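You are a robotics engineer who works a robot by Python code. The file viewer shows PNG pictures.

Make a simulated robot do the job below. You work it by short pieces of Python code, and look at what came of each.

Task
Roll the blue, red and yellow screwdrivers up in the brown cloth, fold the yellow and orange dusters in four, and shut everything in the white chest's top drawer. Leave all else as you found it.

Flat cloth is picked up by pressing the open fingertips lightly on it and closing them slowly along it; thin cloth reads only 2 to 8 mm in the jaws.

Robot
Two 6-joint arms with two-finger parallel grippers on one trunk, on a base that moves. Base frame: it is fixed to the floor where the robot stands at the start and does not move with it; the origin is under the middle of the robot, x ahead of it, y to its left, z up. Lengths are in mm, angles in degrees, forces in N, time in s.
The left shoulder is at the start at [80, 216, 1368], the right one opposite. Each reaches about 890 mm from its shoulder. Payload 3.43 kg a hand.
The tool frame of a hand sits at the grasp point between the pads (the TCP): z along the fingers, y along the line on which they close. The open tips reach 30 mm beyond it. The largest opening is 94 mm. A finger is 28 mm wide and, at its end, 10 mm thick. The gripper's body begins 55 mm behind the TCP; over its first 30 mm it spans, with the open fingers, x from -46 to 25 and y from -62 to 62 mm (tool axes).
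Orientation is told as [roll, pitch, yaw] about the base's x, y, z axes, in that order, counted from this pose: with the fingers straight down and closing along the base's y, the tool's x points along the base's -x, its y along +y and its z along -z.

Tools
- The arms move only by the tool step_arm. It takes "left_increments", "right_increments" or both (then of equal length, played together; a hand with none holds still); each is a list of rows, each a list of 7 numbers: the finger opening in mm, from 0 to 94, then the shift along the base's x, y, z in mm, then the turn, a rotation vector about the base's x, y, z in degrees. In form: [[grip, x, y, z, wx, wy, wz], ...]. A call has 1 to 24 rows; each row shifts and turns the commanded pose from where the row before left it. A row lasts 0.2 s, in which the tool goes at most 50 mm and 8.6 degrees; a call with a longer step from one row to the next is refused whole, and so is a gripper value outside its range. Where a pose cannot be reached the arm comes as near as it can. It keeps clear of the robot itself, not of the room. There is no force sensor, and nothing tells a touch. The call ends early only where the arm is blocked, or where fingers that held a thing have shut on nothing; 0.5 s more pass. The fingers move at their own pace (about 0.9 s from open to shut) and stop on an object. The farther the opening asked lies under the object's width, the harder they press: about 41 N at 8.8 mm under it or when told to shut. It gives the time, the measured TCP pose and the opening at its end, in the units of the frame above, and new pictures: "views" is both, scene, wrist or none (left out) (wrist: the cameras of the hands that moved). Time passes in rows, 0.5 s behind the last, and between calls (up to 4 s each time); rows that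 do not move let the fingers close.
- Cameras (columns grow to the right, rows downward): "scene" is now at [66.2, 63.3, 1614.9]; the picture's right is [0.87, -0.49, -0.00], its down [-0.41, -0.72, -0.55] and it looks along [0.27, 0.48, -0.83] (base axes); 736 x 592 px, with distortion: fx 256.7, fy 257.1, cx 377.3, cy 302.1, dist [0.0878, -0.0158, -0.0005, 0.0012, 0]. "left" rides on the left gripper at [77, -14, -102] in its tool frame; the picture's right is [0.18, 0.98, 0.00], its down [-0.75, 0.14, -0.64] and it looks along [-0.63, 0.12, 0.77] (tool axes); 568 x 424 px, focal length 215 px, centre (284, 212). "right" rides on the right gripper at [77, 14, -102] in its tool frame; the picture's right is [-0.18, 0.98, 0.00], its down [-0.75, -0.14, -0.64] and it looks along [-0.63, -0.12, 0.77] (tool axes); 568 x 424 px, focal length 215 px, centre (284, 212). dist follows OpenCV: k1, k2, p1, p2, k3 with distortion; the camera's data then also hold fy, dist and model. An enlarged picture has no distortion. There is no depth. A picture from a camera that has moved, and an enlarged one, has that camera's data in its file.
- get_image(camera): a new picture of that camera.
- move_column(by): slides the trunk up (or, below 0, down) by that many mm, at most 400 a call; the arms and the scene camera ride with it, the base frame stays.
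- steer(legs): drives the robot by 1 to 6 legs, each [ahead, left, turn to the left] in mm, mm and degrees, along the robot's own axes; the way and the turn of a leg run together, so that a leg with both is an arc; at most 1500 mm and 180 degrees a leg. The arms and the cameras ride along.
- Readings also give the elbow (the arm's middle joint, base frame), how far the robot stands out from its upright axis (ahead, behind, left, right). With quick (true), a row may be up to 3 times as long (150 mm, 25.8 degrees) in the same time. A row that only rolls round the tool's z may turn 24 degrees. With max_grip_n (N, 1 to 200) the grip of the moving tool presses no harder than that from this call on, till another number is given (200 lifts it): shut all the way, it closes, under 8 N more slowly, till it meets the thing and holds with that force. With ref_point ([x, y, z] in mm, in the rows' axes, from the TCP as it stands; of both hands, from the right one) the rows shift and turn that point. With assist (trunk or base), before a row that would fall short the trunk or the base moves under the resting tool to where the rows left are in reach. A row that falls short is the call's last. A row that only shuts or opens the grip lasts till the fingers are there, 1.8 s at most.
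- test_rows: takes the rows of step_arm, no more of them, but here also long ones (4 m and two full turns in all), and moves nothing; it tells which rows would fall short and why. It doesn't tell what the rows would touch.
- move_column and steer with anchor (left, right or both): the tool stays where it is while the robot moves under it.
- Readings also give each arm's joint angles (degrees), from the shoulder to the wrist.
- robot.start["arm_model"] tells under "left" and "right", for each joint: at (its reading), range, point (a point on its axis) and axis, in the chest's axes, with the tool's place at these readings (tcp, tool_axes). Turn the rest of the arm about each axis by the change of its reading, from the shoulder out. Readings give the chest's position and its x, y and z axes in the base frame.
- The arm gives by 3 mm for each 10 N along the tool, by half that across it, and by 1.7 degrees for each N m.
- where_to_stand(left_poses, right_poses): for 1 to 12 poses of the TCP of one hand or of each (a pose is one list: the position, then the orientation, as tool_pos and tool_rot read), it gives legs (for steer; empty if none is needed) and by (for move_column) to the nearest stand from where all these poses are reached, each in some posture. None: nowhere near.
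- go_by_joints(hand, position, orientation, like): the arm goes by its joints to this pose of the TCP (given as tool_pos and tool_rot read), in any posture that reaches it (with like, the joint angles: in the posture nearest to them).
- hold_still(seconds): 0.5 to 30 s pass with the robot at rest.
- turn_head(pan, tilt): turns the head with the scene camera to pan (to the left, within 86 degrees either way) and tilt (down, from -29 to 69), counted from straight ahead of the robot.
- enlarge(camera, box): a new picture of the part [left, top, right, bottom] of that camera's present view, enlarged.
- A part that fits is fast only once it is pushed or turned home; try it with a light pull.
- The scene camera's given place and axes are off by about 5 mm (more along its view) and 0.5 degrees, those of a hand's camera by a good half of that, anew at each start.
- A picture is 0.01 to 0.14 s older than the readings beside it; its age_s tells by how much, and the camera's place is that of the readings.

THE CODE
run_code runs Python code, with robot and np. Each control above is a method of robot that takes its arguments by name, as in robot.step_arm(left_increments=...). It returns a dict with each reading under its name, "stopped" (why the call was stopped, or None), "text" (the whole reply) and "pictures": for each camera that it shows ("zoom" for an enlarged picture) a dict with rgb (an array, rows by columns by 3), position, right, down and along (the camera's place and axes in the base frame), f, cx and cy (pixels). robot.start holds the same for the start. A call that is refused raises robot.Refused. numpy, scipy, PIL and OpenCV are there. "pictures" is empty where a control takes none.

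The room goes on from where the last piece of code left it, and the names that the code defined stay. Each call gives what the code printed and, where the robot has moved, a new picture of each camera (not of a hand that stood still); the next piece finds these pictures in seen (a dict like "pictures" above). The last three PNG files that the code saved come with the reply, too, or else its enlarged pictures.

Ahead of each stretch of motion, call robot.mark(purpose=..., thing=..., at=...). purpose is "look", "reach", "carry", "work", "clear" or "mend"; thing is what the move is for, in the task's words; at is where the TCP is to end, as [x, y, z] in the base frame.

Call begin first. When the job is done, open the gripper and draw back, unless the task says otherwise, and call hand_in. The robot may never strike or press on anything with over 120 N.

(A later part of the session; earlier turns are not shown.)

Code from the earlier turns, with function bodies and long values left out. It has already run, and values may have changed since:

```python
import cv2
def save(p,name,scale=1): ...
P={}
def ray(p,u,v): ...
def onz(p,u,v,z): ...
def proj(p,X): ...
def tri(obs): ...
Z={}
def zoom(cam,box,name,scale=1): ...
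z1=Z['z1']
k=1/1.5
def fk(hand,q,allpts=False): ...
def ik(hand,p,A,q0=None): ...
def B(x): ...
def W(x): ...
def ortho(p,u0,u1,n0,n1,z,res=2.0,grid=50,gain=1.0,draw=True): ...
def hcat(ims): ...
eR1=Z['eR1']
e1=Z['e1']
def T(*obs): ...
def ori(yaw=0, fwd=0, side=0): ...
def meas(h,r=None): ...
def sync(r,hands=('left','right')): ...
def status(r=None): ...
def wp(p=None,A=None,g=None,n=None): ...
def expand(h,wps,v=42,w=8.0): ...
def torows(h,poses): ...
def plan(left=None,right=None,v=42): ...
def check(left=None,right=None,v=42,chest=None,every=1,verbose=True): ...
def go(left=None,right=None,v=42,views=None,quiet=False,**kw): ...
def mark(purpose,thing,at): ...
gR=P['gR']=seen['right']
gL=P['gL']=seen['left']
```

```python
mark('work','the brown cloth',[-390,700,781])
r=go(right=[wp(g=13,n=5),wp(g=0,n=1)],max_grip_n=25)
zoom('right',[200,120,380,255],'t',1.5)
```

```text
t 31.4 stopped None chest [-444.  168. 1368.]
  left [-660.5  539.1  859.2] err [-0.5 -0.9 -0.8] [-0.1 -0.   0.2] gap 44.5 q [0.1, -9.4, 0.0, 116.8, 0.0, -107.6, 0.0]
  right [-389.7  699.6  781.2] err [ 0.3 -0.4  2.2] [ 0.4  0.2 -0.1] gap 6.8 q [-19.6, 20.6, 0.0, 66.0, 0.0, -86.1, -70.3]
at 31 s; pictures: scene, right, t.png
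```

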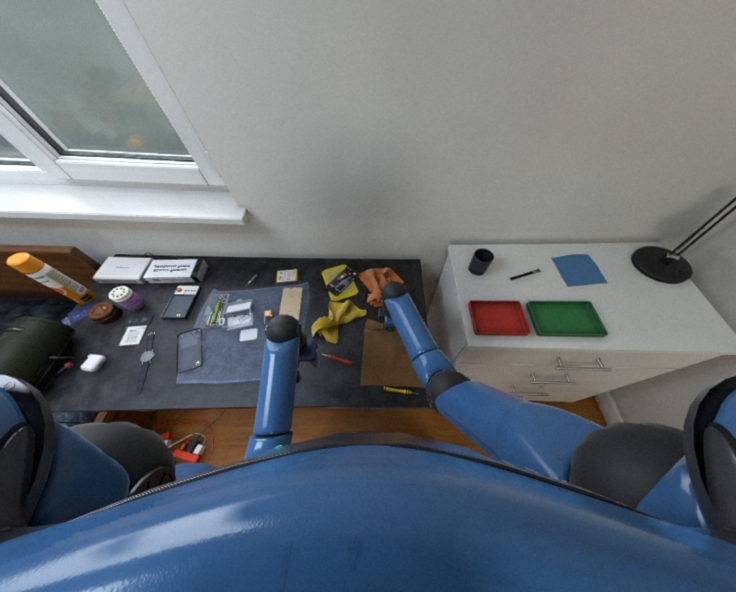

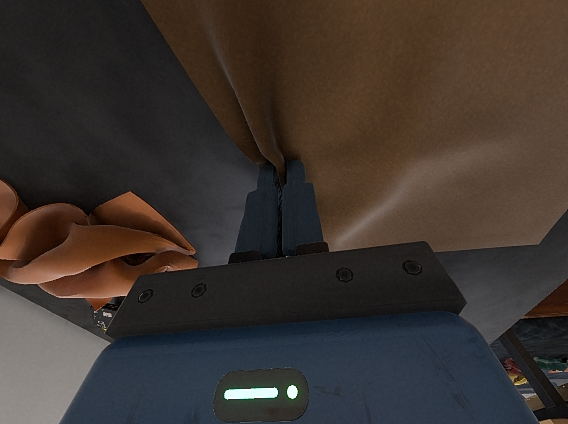

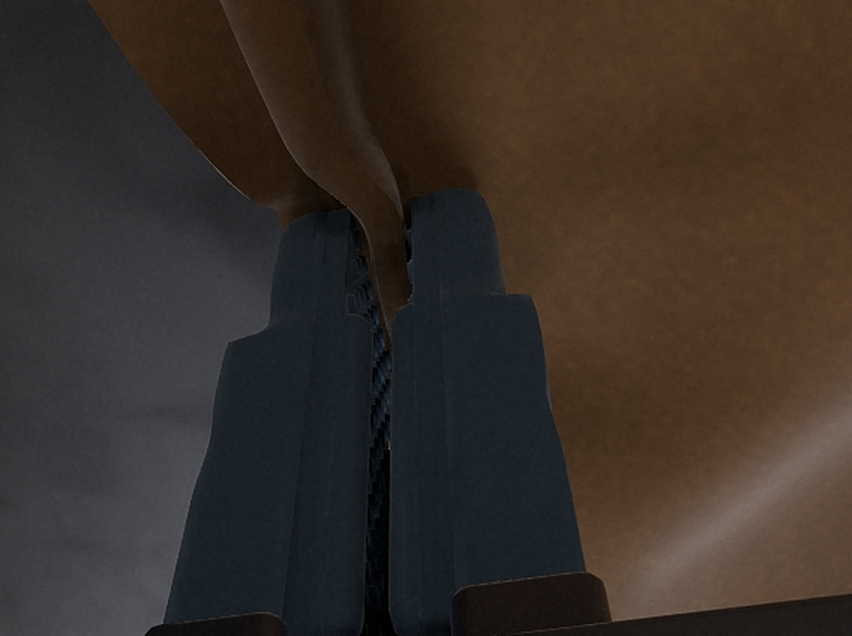

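```python
mark('work','the brown cloth',[-390,778,805])
r=go(right=[wp([-390,708,795],n=1),wp([-390,778,805],n=4)])
zoom('scene',[320,270,450,415],'h1',1.5)
hcat([ortho(Z['h1'],-700,-230,410,850,751,2,gain=1.3)]).save('o.png')
```

```text
t 32.8 stopped None chest [-444.  170. 1368.]
  left [-660.8  539.8  858.8] err [-0.8 -0.2 -1.2] [-0.2 -0.   0.2] gap 44.5 q [0.1, -9.4, 0.0, 116.9, 0.0, -107.6, 0.0]
  right [-389.5  777.7  805. ] err [ 0.5 -0.3  0. ] [ 0.1  0.2 -0.1] gap 6.8 q [-16.8, 36.2, 0.0, 44.7, 0.1, -80.7, -73.1]
at 33 s; pictures: scene, right, h1.png, o.png
```

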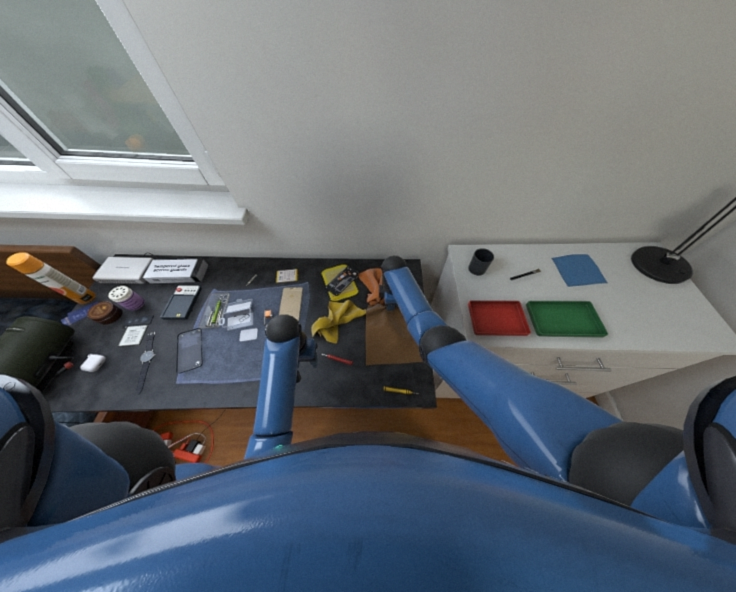

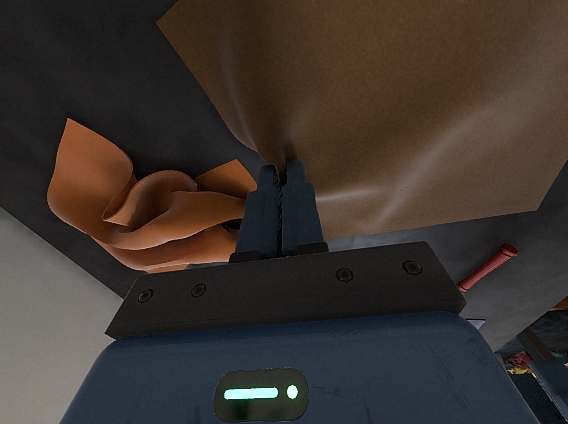

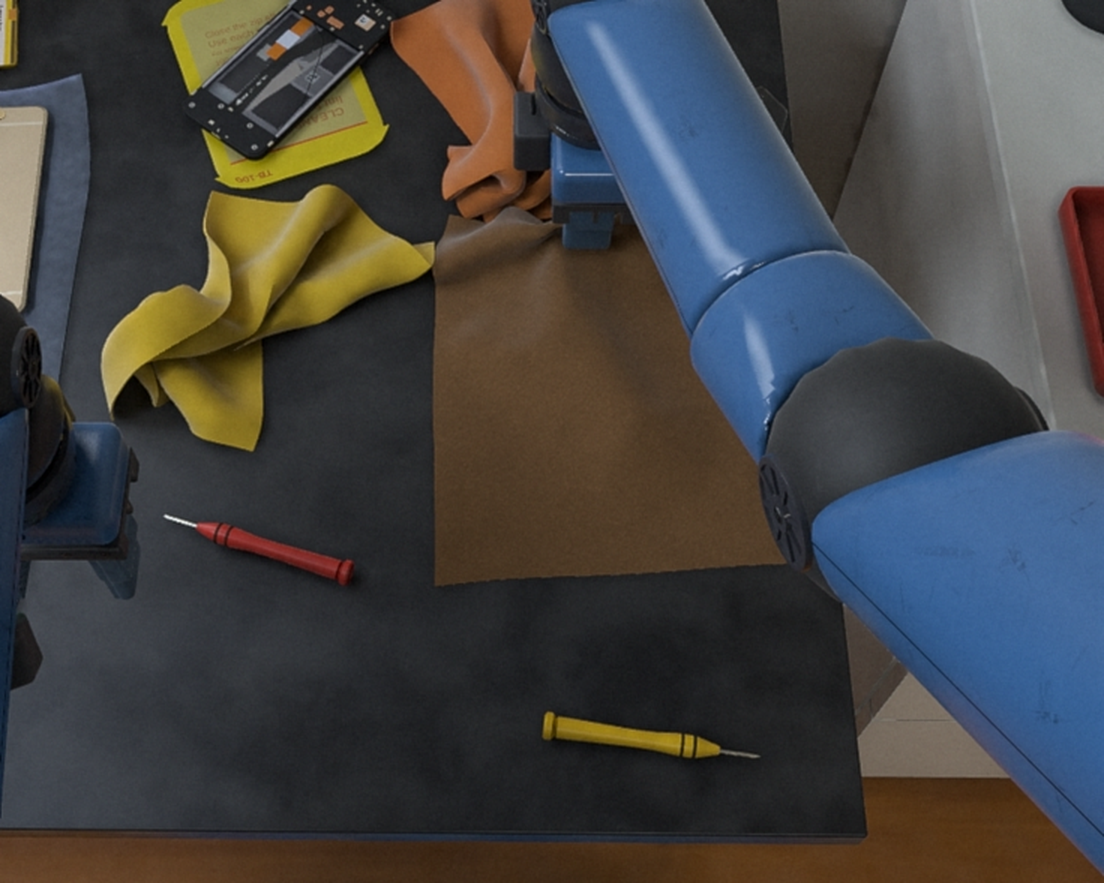

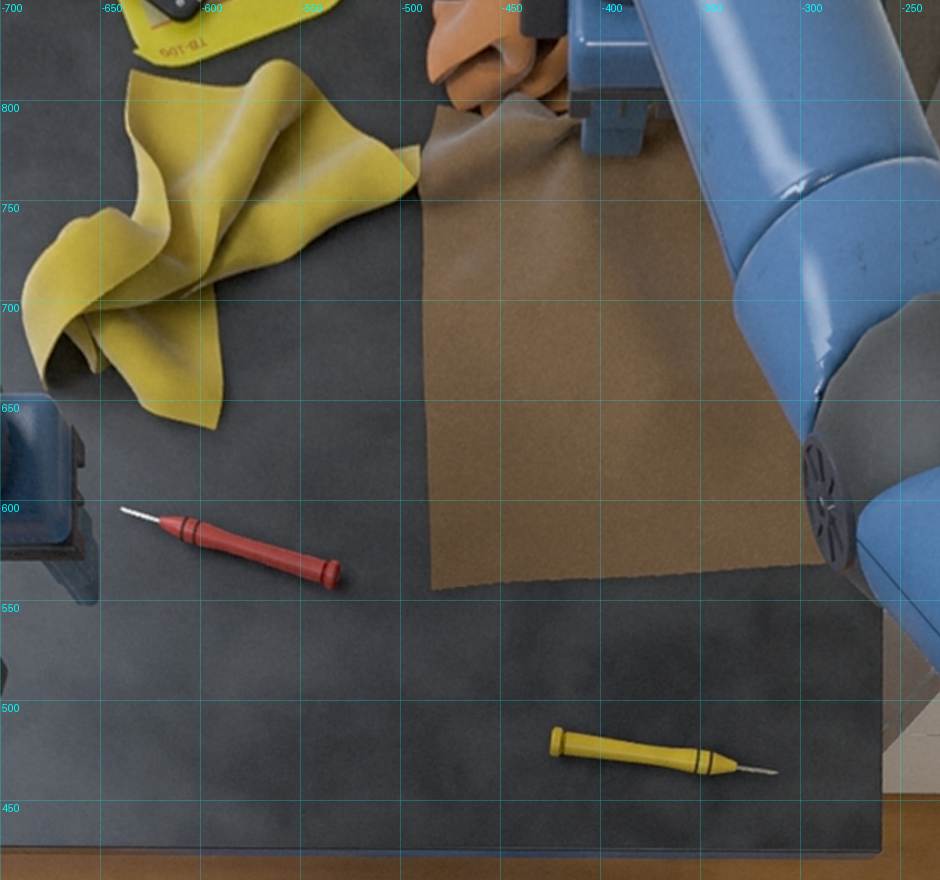

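```python
hR=P['hR']=seen['right']; hL=P['hL']=robot.get_image(camera='left')['pictures']['left']
zoom('left',[0,60,240,320],'hL1',2)
zoom('right',[284,0,568,240],'hR1',2)
def enh(p,box=(-520,-250,520,830),res=2,k_=5,z=751):
    g=ortho(p,*box,z,res,draw=False).astype(float)
    g=cv2.GaussianBlur(g,(0,0),2.5); h_,w_=g.shape[:2]; c=np.median(g[h_//2:h_*3//4,w_//4:w_//2].reshape(-1,3),0)
    return np.clip((g-c)*k_+128,0,255).astype(np.uint8)
hcat([enh(Z['h1']),enh(hR),enh(hL)]).save('o2.png')
```

```text
at 33 s; pictures: hL1.png, hR1.png, o2.png
```

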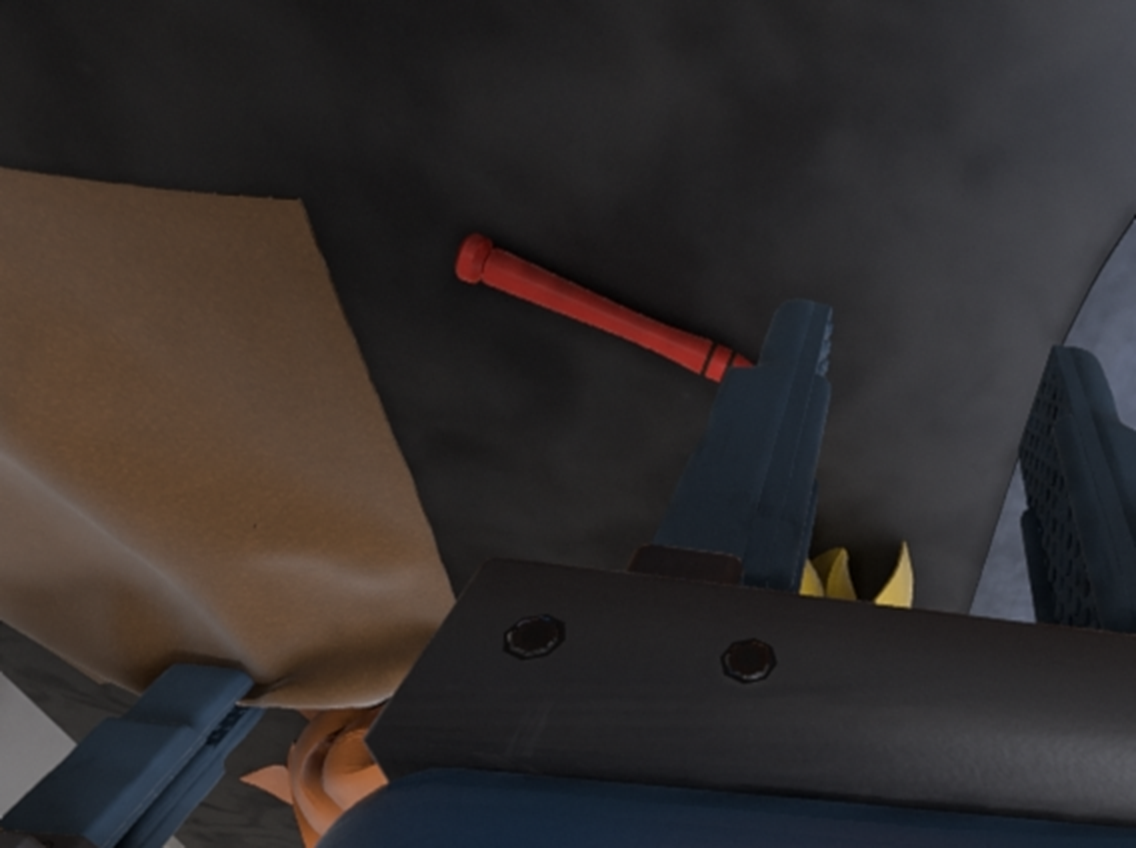

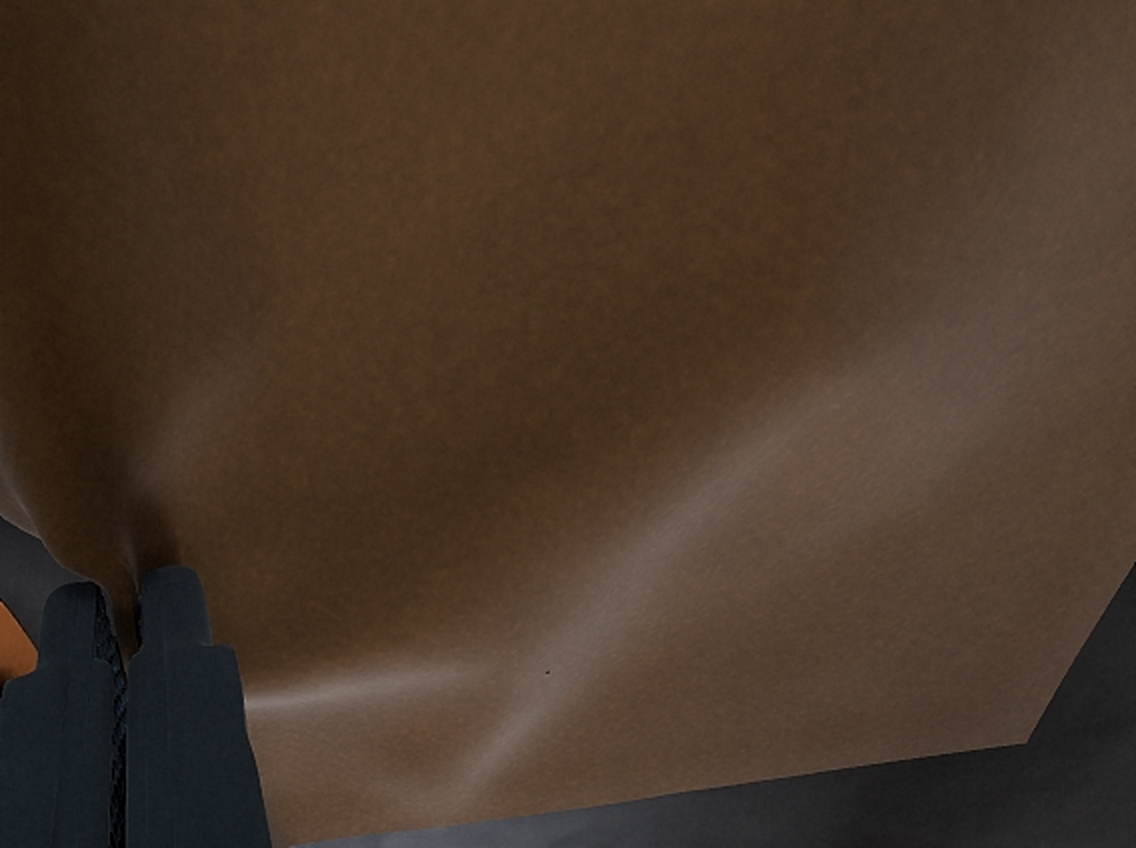

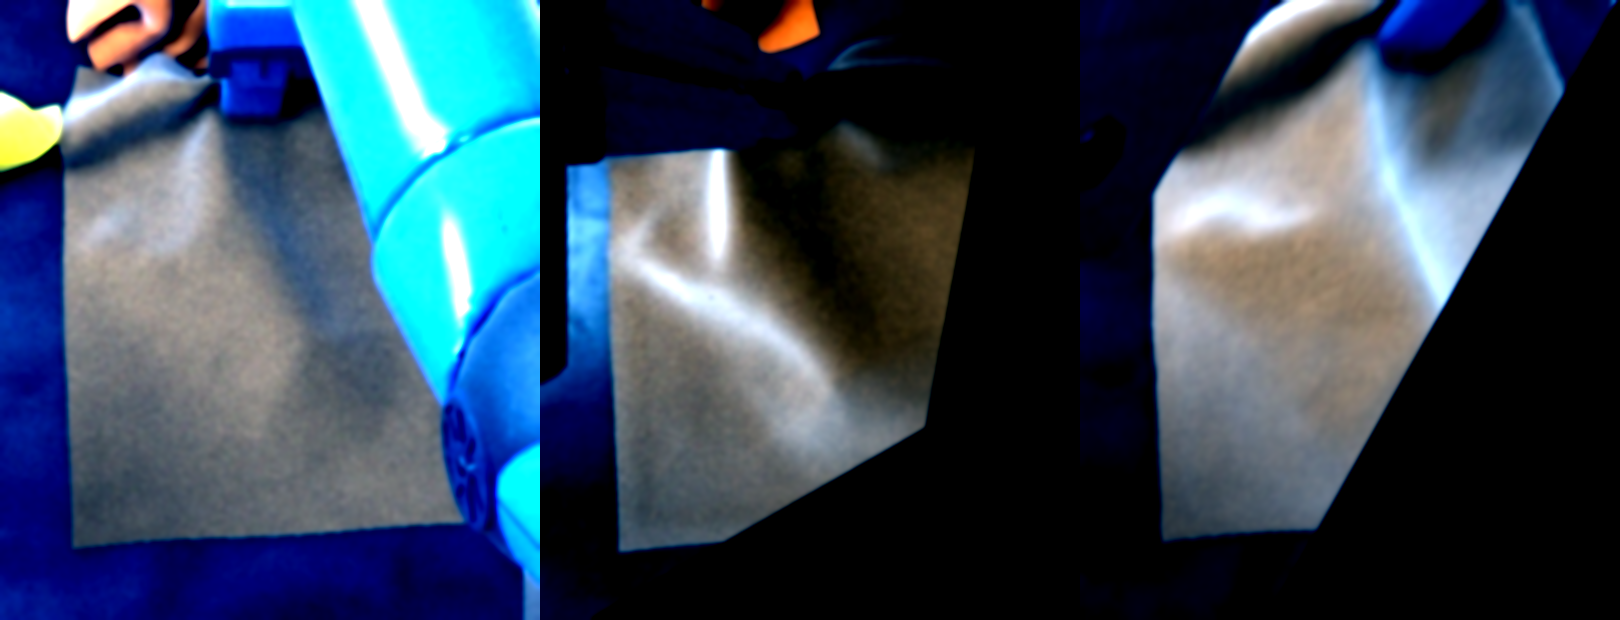

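```python
print('dot',T((Z['hL1'],255/2,525/2),(Z['hR1'],548/2,672/2)))
rt=[wp([-386,742,858],ori(90,8),n=3),wp([-372,665,898],ori(90,20),n=3),wp([-355,570,897],ori(90,30),n=4)]
mark('work','the brown cloth',[-355,570,897])
if check(right=rt): r=go(right=rt)
zoom('scene',[320,270,450,415],'i1',1.5)
```

```text
dot (array([-427.1,  687. ,  761.8]), [0.8, 0.8])
right 10 rows; bad [] min [-30. -15.   0.  58. -15. -93. -72.] max [-17.  30.   0. 124.  -1. -82. -61.] maxstep 11.0
t 36.1 stopped None chest [-444.  169. 1368.]
  left [-660.5  539.3  859.1] err [-0.5 -0.7 -0.9] [-0.2 -0.   0.2] gap 44.5 q [0.1, -9.4, 0.0, 116.8, 0.0, -107.6, 0.0]
  right [-353.1  568.5  896.7] err [ 1.9 -1.5 -0.3] [-0.1  0.2  0. ] gap 7.0 q [-29.7, -15.7, 0.0, 124.2, -14.3, -82.1, -61.6]
at 36 s; pictures: scene, right, i1.png
```

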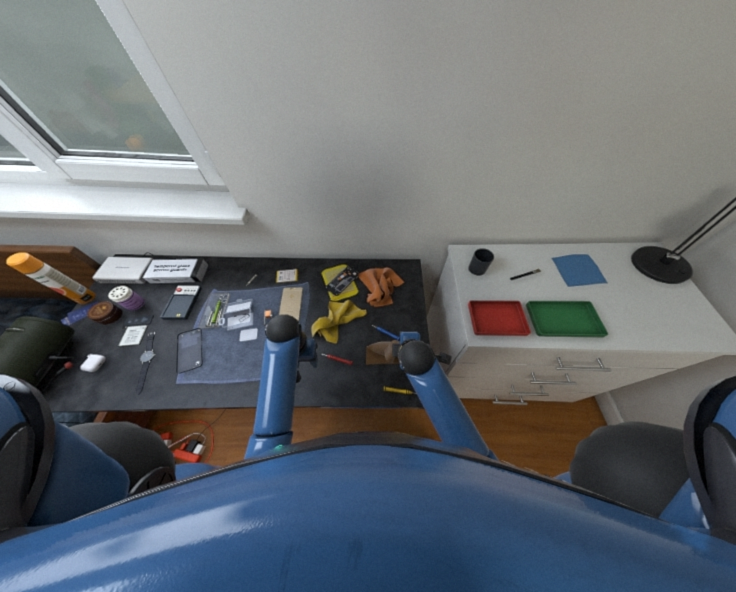

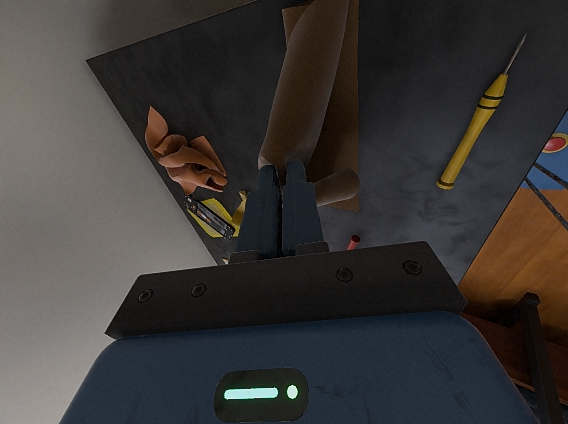

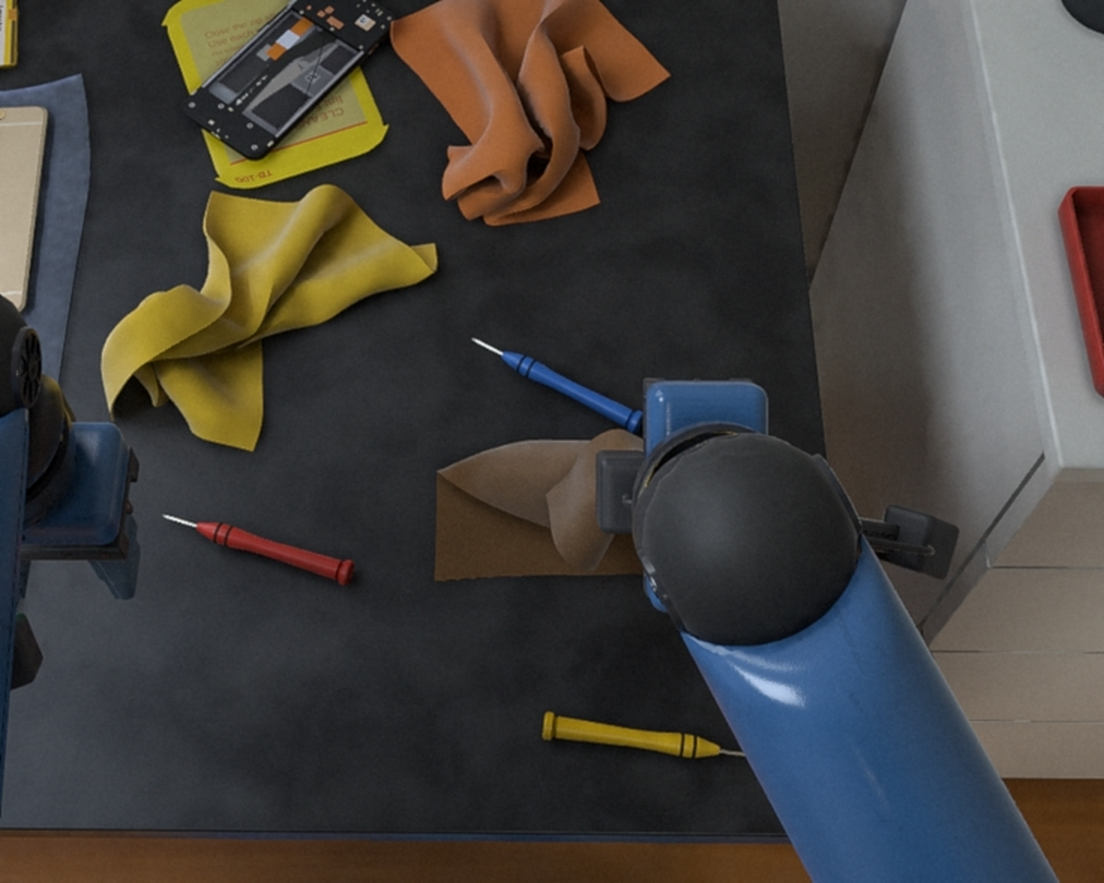

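```python
OFF=np.array([4,2,0.])   # scene-camera offset found against the wrist cameras
def S(p,x,y,z=751,sc=1.5): return W(onz(p,x/sc,y/sc,z))+OFF
i1=Z['i1']
tip=S(i1,473,339,757);cap=S(i1,641,425,757); d_=(tip-cap)/np.linalg.norm(tip-cap); print(tip,cap,np.linalg.norm(tip-cap))
gp=cap+52*d_; yawB=np.degrees(np.arctan2(d_[0],-d_[1])); print(gp,yawB)
lf=[wp([-540,640,850],ori(-75),34),wp([-470,685,835],ori(-110)),wp([gp[0]-8,gp[1]+6,815],ori(yawB))]
rt=[wp([-345,545,890],ori(90,35),n=4)]
mark('reach','the blue screwdriver',[gp[0],gp[1],782])
if check(left=lf,right=rt): r=go(left=lf,right=rt)
zoom('left',[170,60,410,240],'t',1.5)
```

```text
[-460.6  707.7  757. ] [-361.6  651.7  757. ] 113.71394469927539
[-406.9  677.3  757. ] -119.51363309696792
left 17 rows; bad [] min [ -29.   -8.    0.   67.    0. -107.  -90.] max [ -2.  24.   0. 115.   0. -91.  -5.] maxstep 6.0
right 17 rows; bad [] min [-33. -22.   0. 125. -19. -80. -60.] max [-31. -17.   0. 126. -16. -74. -56.] maxstep 2.0
t 41.5 stopped None chest [-444.  169. 1368.]
  left [-413.8  682.8  814.5] err [ 1.1 -0.4 -0.5] [ 0.2 -0.1  0. ] gap 34.4 q [-29.6, 23.8, 0.0, 67.2, 0.0, -90.7, -89.9]
  right [-343.4  545.   890.3] err [ 1.6 -0.   0.3] [-0.2  0.2 -0.1] gap 7.0 q [-32.5, -22.6, 0.0, 126.3, -18.5, -74.2, -56.9]
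at 42 s; pictures: scene, right, left, t.png
```

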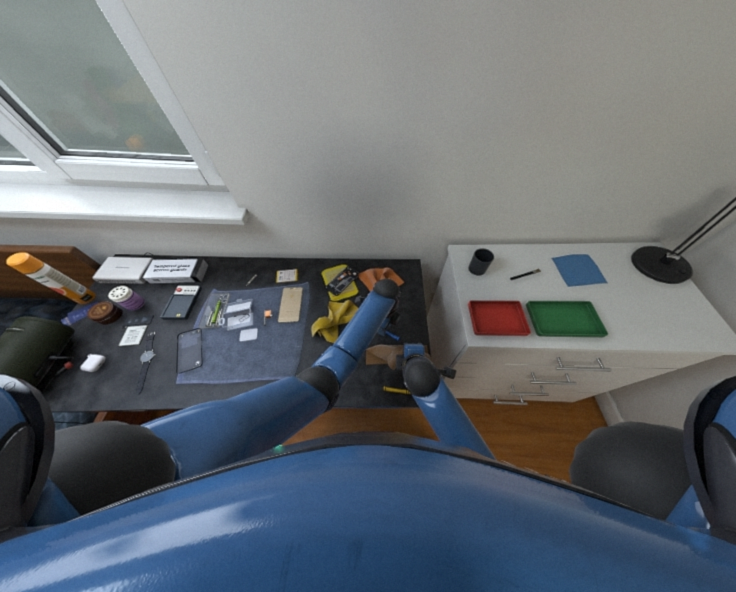

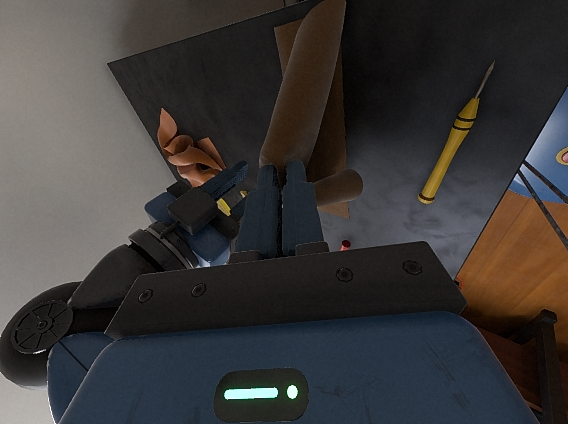

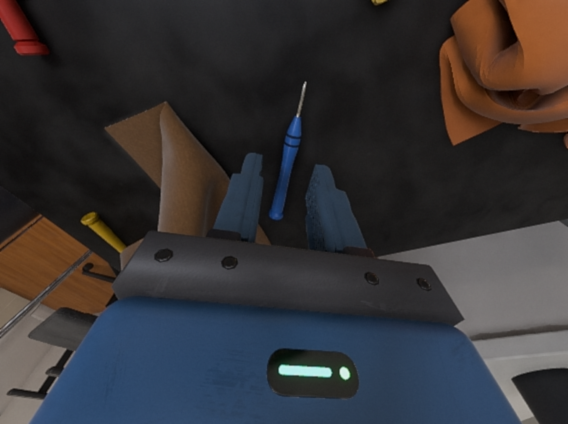

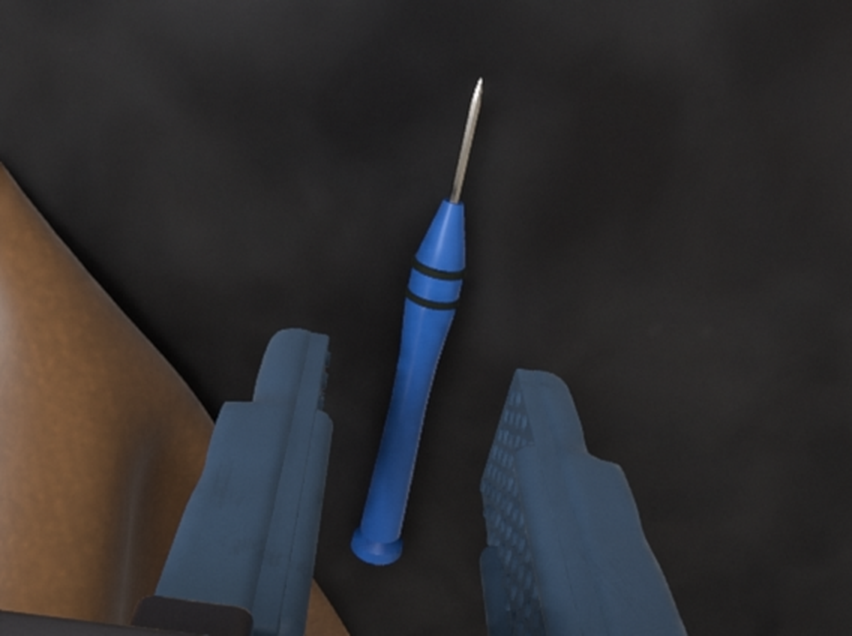

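```python
t_=Z['t']
def Wz(p,x,y,z=751,sc=1.5): return W(onz(p,x/sc,y/sc,z))
tip=Wz(t_,480,78,757);cap=Wz(t_,376,556,757); print(tip,cap,np.linalg.norm(tip-cap))
d_=(tip-cap)/np.linalg.norm(tip-cap); gp=cap+47*d_; yawB=np.degrees(np.arctan2(d_[0],-d_[1])); print(gp,yawB)
r=go(left=[wp([gp[0],gp[1],795],ori(yawB),30,n=1),wp([gp[0],gp[1],782.5],n=2),wp(g=0,n=1)],max_grip_n=20)
if r['left_finger_gap']>5:
    mark('carry','the blue screwdriver',[-590,640,850])
    r=go(left=[wp([gp[0]-4,gp[1],815],n=1),wp([-450,672,845],ori(-110)),wp([-590,640,850],ori(-90))])
```

```text
[-460.5  713.6  757. ] [-357.8  655.5  757. ] 117.98665667100578
[-398.7  678.7  757. ] -119.48236807524404
t 44.6 stopped None chest [-444.  169. 1368.]
  left [-398.   678.2  781.8] err [ 0.7 -0.4 -0.7] [ 0.1 -0.  -0. ] gap 9.1 q [-31.4, 25.7, 0.0, 58.2, 0.0, -83.7, -88.2]
  right [-343.3  544.6  889.7] err [ 1.7 -0.4 -0.3] [-0.2  0.2  0. ] gap 7.0 q [-32.6, -22.6, 0.0, 126.3, -18.6, -74.0, -56.9]
t 46.5 stopped None chest [-445.  169. 1368.]
  left [-590.3  638.8  849.2] err [-0.3 -1.2 -0.8] [ 0.1 -0.2 -0.2] gap 9.1 q [-10.1, 6.7, 0.0, 97.5, 0.2, -104.1, -80.1]
  right [-343.7  544.3  889.8] err [ 1.3 -0.7 -0.2] [-0.2  0.2  0. ] gap 7.0 q [-32.6, -22.6, 0.0, 126.3, -18.6, -74.0, -56.9]
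at 46 s; pictures: scene, left
```

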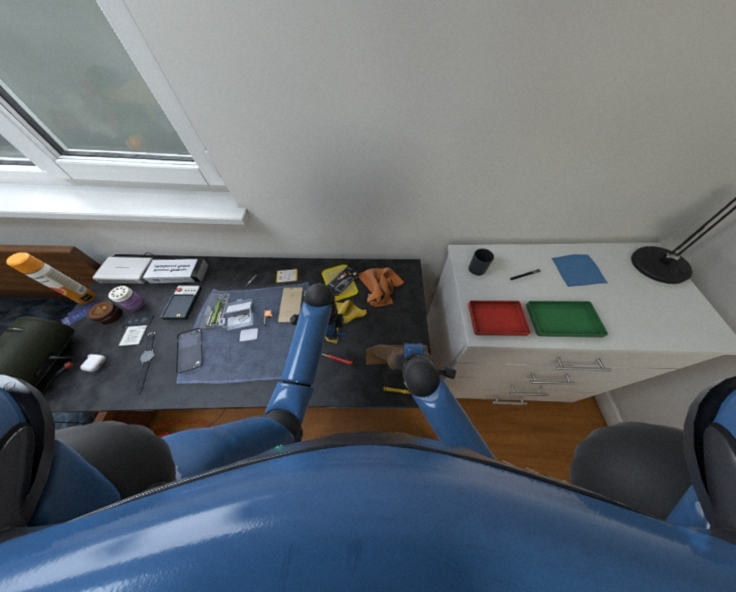

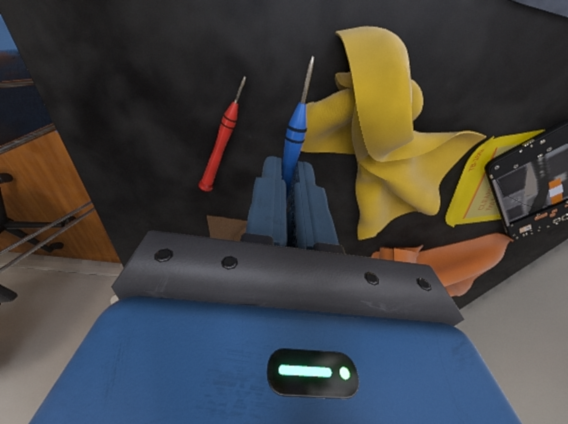

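```python
rt=[wp([-370,640,900],ori(90,22),n=3),wp([-385,735,862],ori(90,10),n=3),wp([-388,768,820],ori(90,3),n=2),wp([-388,778,793],ori(90,0),n=2)]
mark('work','the brown cloth',[-388,778,793])
if check(right=rt): r=go(right=rt)
zoom('scene',[320,270,450,415],'j1',1.5)
```

```text
right 10 rows; bad [] min [-29. -15.   0.  39. -15. -93. -73.] max [-17.  38.   0. 123.   0. -77. -62.] maxstep 13.0
t 49.0 stopped None chest [-444.  169. 1368.]
  left [-589.1  639.9  848.8] err [ 0.9 -0.1 -1.2] [ 0.1  0.1 -0.1] gap 9.1 q [-10.4, 6.9, 0.0, 97.3, -0.1, -104.1, -79.9]
  right [-386.8  777.6  792.4] err [ 1.2 -0.4 -0.6] [-0.2 -0.2  0.2] gap 6.7 q [-16.7, 37.6, 0.0, 39.9, -0.1, -77.6, -73.4]
at 49 s; pictures: scene, right, j1.png
```

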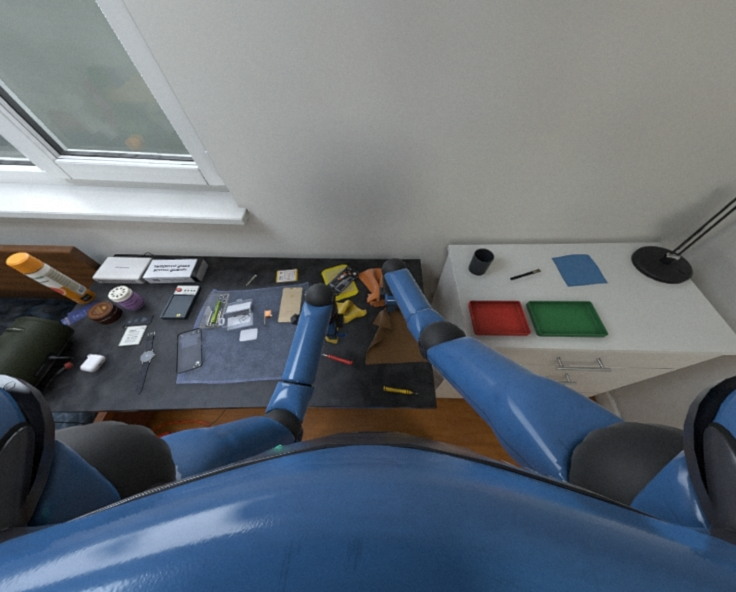

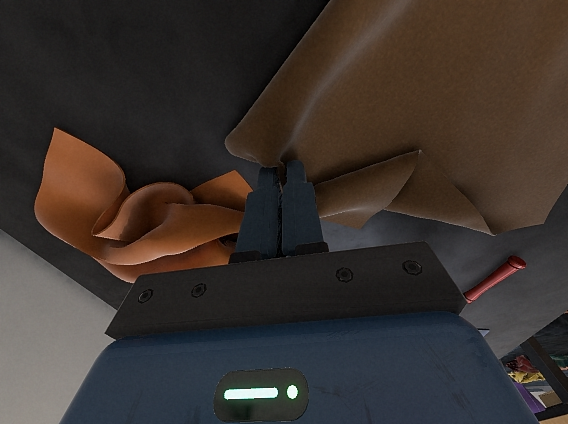

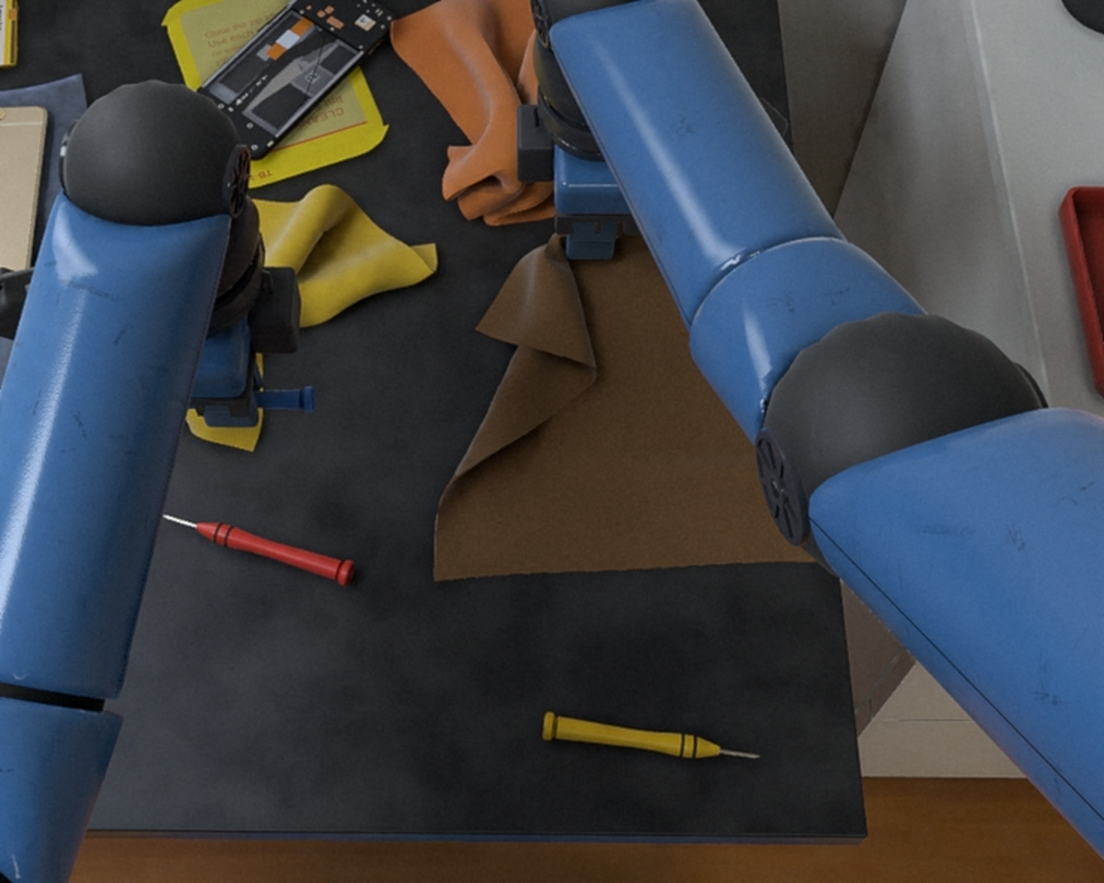

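```python
mark('clear','the brown cloth',[-300,720,880])
r=go(right=[wp([-388,776,787],n=1),wp(g=30,n=1),wp([-388,774,825],g=36,n=2),wp([-290,720,880],n=3)])
zoom('scene',[320,270,450,415],'j1',1.5)
zoom('right',[100,30,480,313],'j2',2)
```

```text
t 51.3 stopped None chest [-444.  169. 1368.]
  left [-589.   639.4  849.2] err [ 1.  -0.6 -0.8] [ 0.1  0.1 -0.1] gap 9.1 q [-10.3, 6.9, 0.0, 97.3, -0.1, -104.1, -79.9]
  right [-288.1  718.6  879.6] err [ 1.9 -1.4 -0.4] [0.1 0.  0.2] gap 35.7 q [-7.2, 19.7, 0.0, 85.2, 0.0, -104.8, -83.0]
at 51 s; pictures: scene, right, j1.png, j2.png
```

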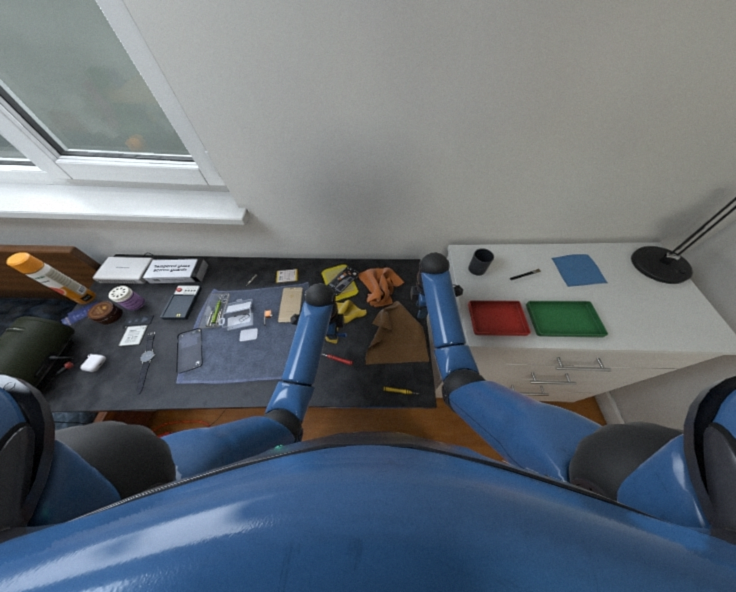

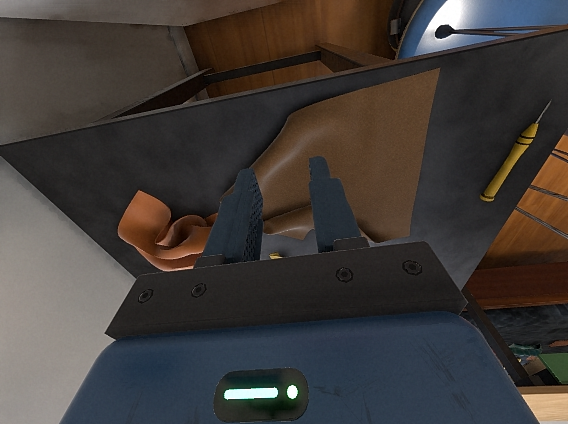

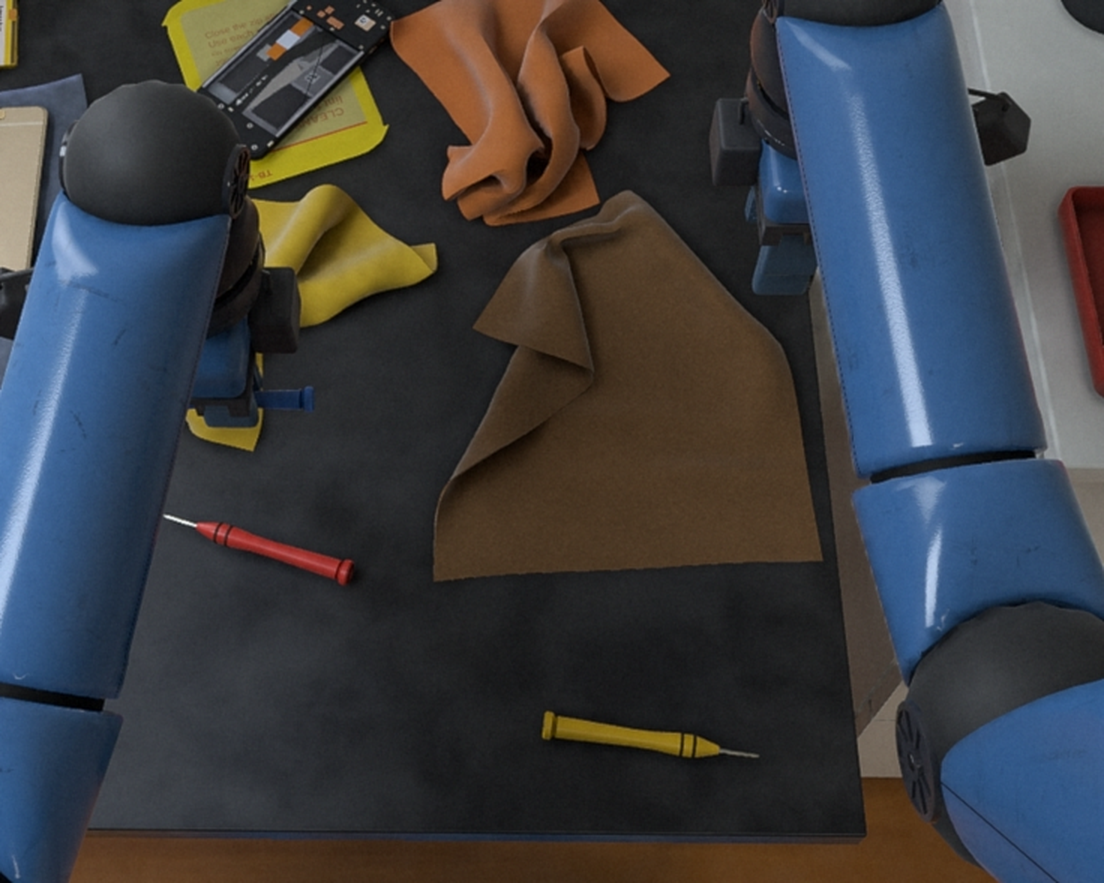

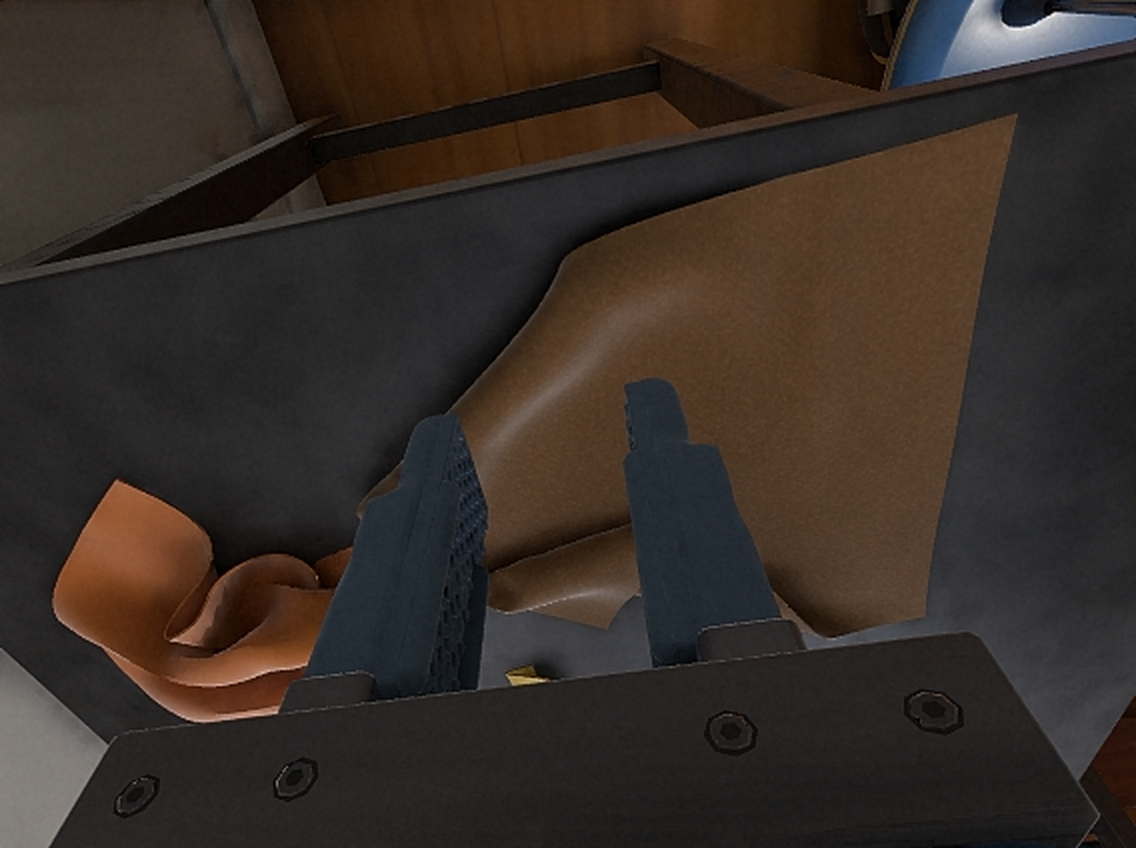

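```python
j1=Z['j1']
NL=S(j1,435,580);NR=S(j1,821,561);print(NL,NR, Wz(Z['j2'],1017,115,751,2),Wz(Z['j2'],927,616,751,2))
mark('mend','the blue screwdriver',[-590,510,783])
lf=[wp([-590,520,815],ori(-90)),wp([-590,512,790],n=1),wp([-590,512,783],n=1),wp(g=24,n=1),wp([-588,514,820],g=32,n=1)]
r=go(left=lf)
lf=[wp([-458,587,815],ori(-88),32)]
rt=[wp([-293,596,815],ori(92),32)]
mark('mend','the brown cloth',[-458,587,779])
if check(left=lf,right=rt): r=go(left=lf,right=rt)
zoom('left',[170,40,410,220],'tl',1.2);zoom('right',[170,40,410,220],'tr',1.2)
```

```text
[-479.9  560.5  751. ] [-263.5  571.8  751. ] [-260.4  570.8  751. ] [-482.2  556.1  751. ]
t 53.3 stopped None chest [-444.  169. 1368.]
  left [-587.5  512.8  819.5] err [ 0.5 -1.2 -0.5] [ 0.2  0.2 -0.1] gap 32.5 q [-15.5, -13.1, 0.0, 113.0, -0.2, -99.7, -74.7]
  right [-288.3  719.5  879.2] err [ 1.7 -0.5 -0.8] [-0.1 -0.1  0.2] gap 35.7 q [-7.3, 19.9, 0.0, 84.8, -0.1, -104.8, -83.0]
left 4 rows; bad [] min [ -31.   -8.    0.   92.    0. -100.  -69.] max [-20.   6.   0. 109.   0. -98. -57.] maxstep 6.0
right 4 rows; bad [] min [ -11.   -1.    0.   89.   -0. -104.  -82.] max [ -8.  15.   0. 100.  -0. -99. -81.] maxstep 5.0
t 54.6 stopped None chest [-444.  169. 1368.]
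  left [-456.7  586.4  815. ] err [ 1.3 -0.6  0. ] [ 0.1  0.1 -0.3] gap 32.5 q [-31.2, 5.9, 0.0, 92.3, -0.1, -98.2, -57.2]
  right [-291.6  595.4  815.3] err [ 1.4 -0.6  0.3] [ 0.1 -0.2 -0.3] gap 32.7 q [-10.4, -0.7, 0.0, 100.1, -0.2, -99.3, -81.3]
at 55 s; pictures: scene, right, left, tl.png, tr.png
```

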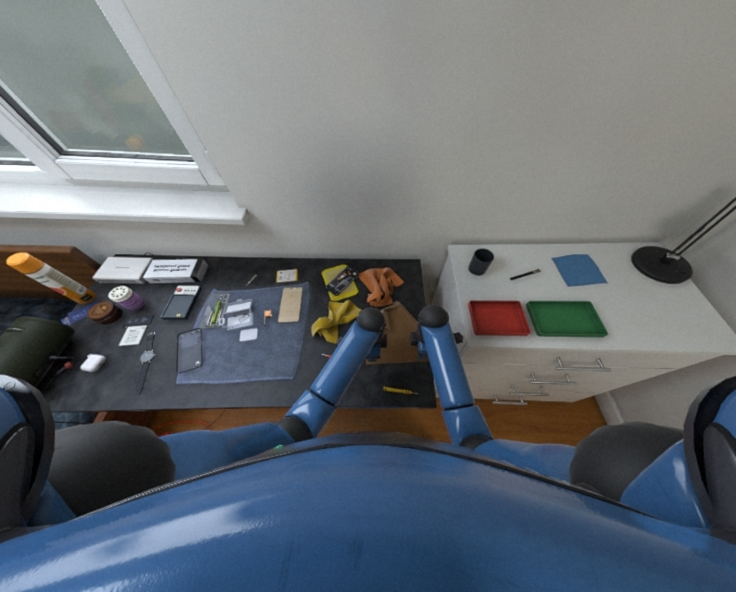

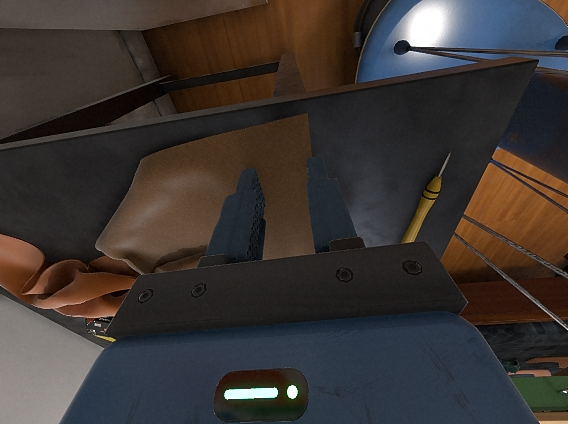

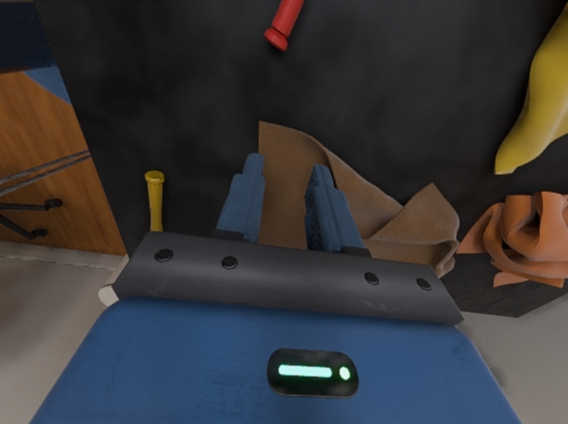

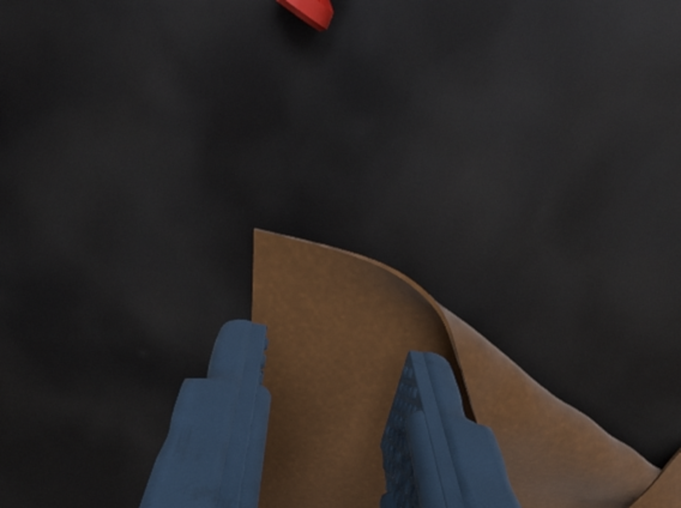

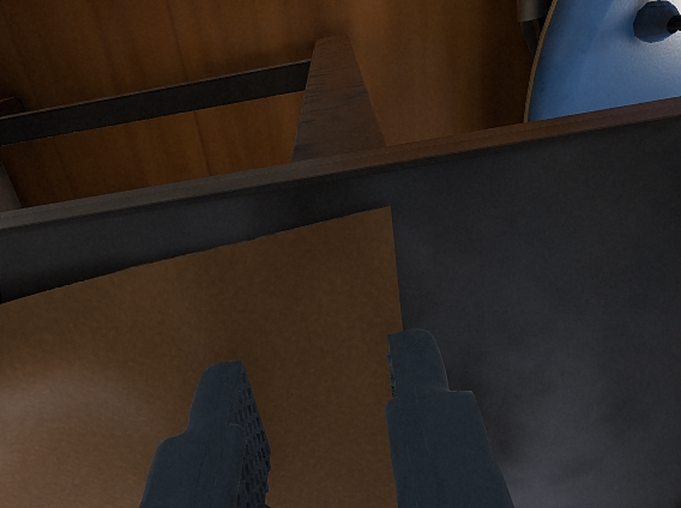

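```python
tl,tr=Z['tl'],Z['tr']
print(Wz(tl,255,230,751,1.2),Wz(tl,252,318,751,1.2),Wz(tl,440,310,760,1.2),Wz(tl,475,420,760,1.2)); print(Wz(tr,390,207,751,1.2),Wz(tr,402,328,751,1.2))
ZC=779.0
def pinch(L=None,R=None,g=32,z=ZC,force=25):
    d={}
    for h,p in (('left',L),('right',R)):
        if p is not None:
            zz=p[2] if len(p)>2 else z
            d[h]=[wp([p[0],p[1],zz+10],g=g),wp([p[0],p[1],zz],n=2),wp(n=1),wp(g=13,n=max(2,int((g-13)/5.5))),wp(g=0,n=1)]
    if len(d)==2:
        n=max(len(expand(h,d[h][:1])) for h in d)
        for h in d: d[h][0]['n']=n
    return go(**d,max_grip_n=force)
r=pinch([-449,585.5],[-294,593])
```

```text
[-480.2  562.9  751. ] [-455.7  565.5  751. ] [-473.1  615.3  760. ] [-441.5  637.8  760. ]
[-261.3  573.   751. ] [-295.1  572.4  751. ]
t 58.1 stopped None chest [-444.  167. 1368.]
  left [-447.7  585.   781.6] err [ 1.3 -0.5  2.6] [ 0.3 -0.1  0.1] gap 2.3 q [-32.2, 6.7, 0.0, 85.3, 0.0, -91.8, -55.7]
  right [-292.7  592.6  781.2] err [ 1.3 -0.4  2.2] [ 0.  -0.1 -0.1] gap 2.3 q [-10.6, -0.9, 0.0, 94.2, -0.1, -93.3, -81.3]
at 58 s; pictures: scene, right, left
```

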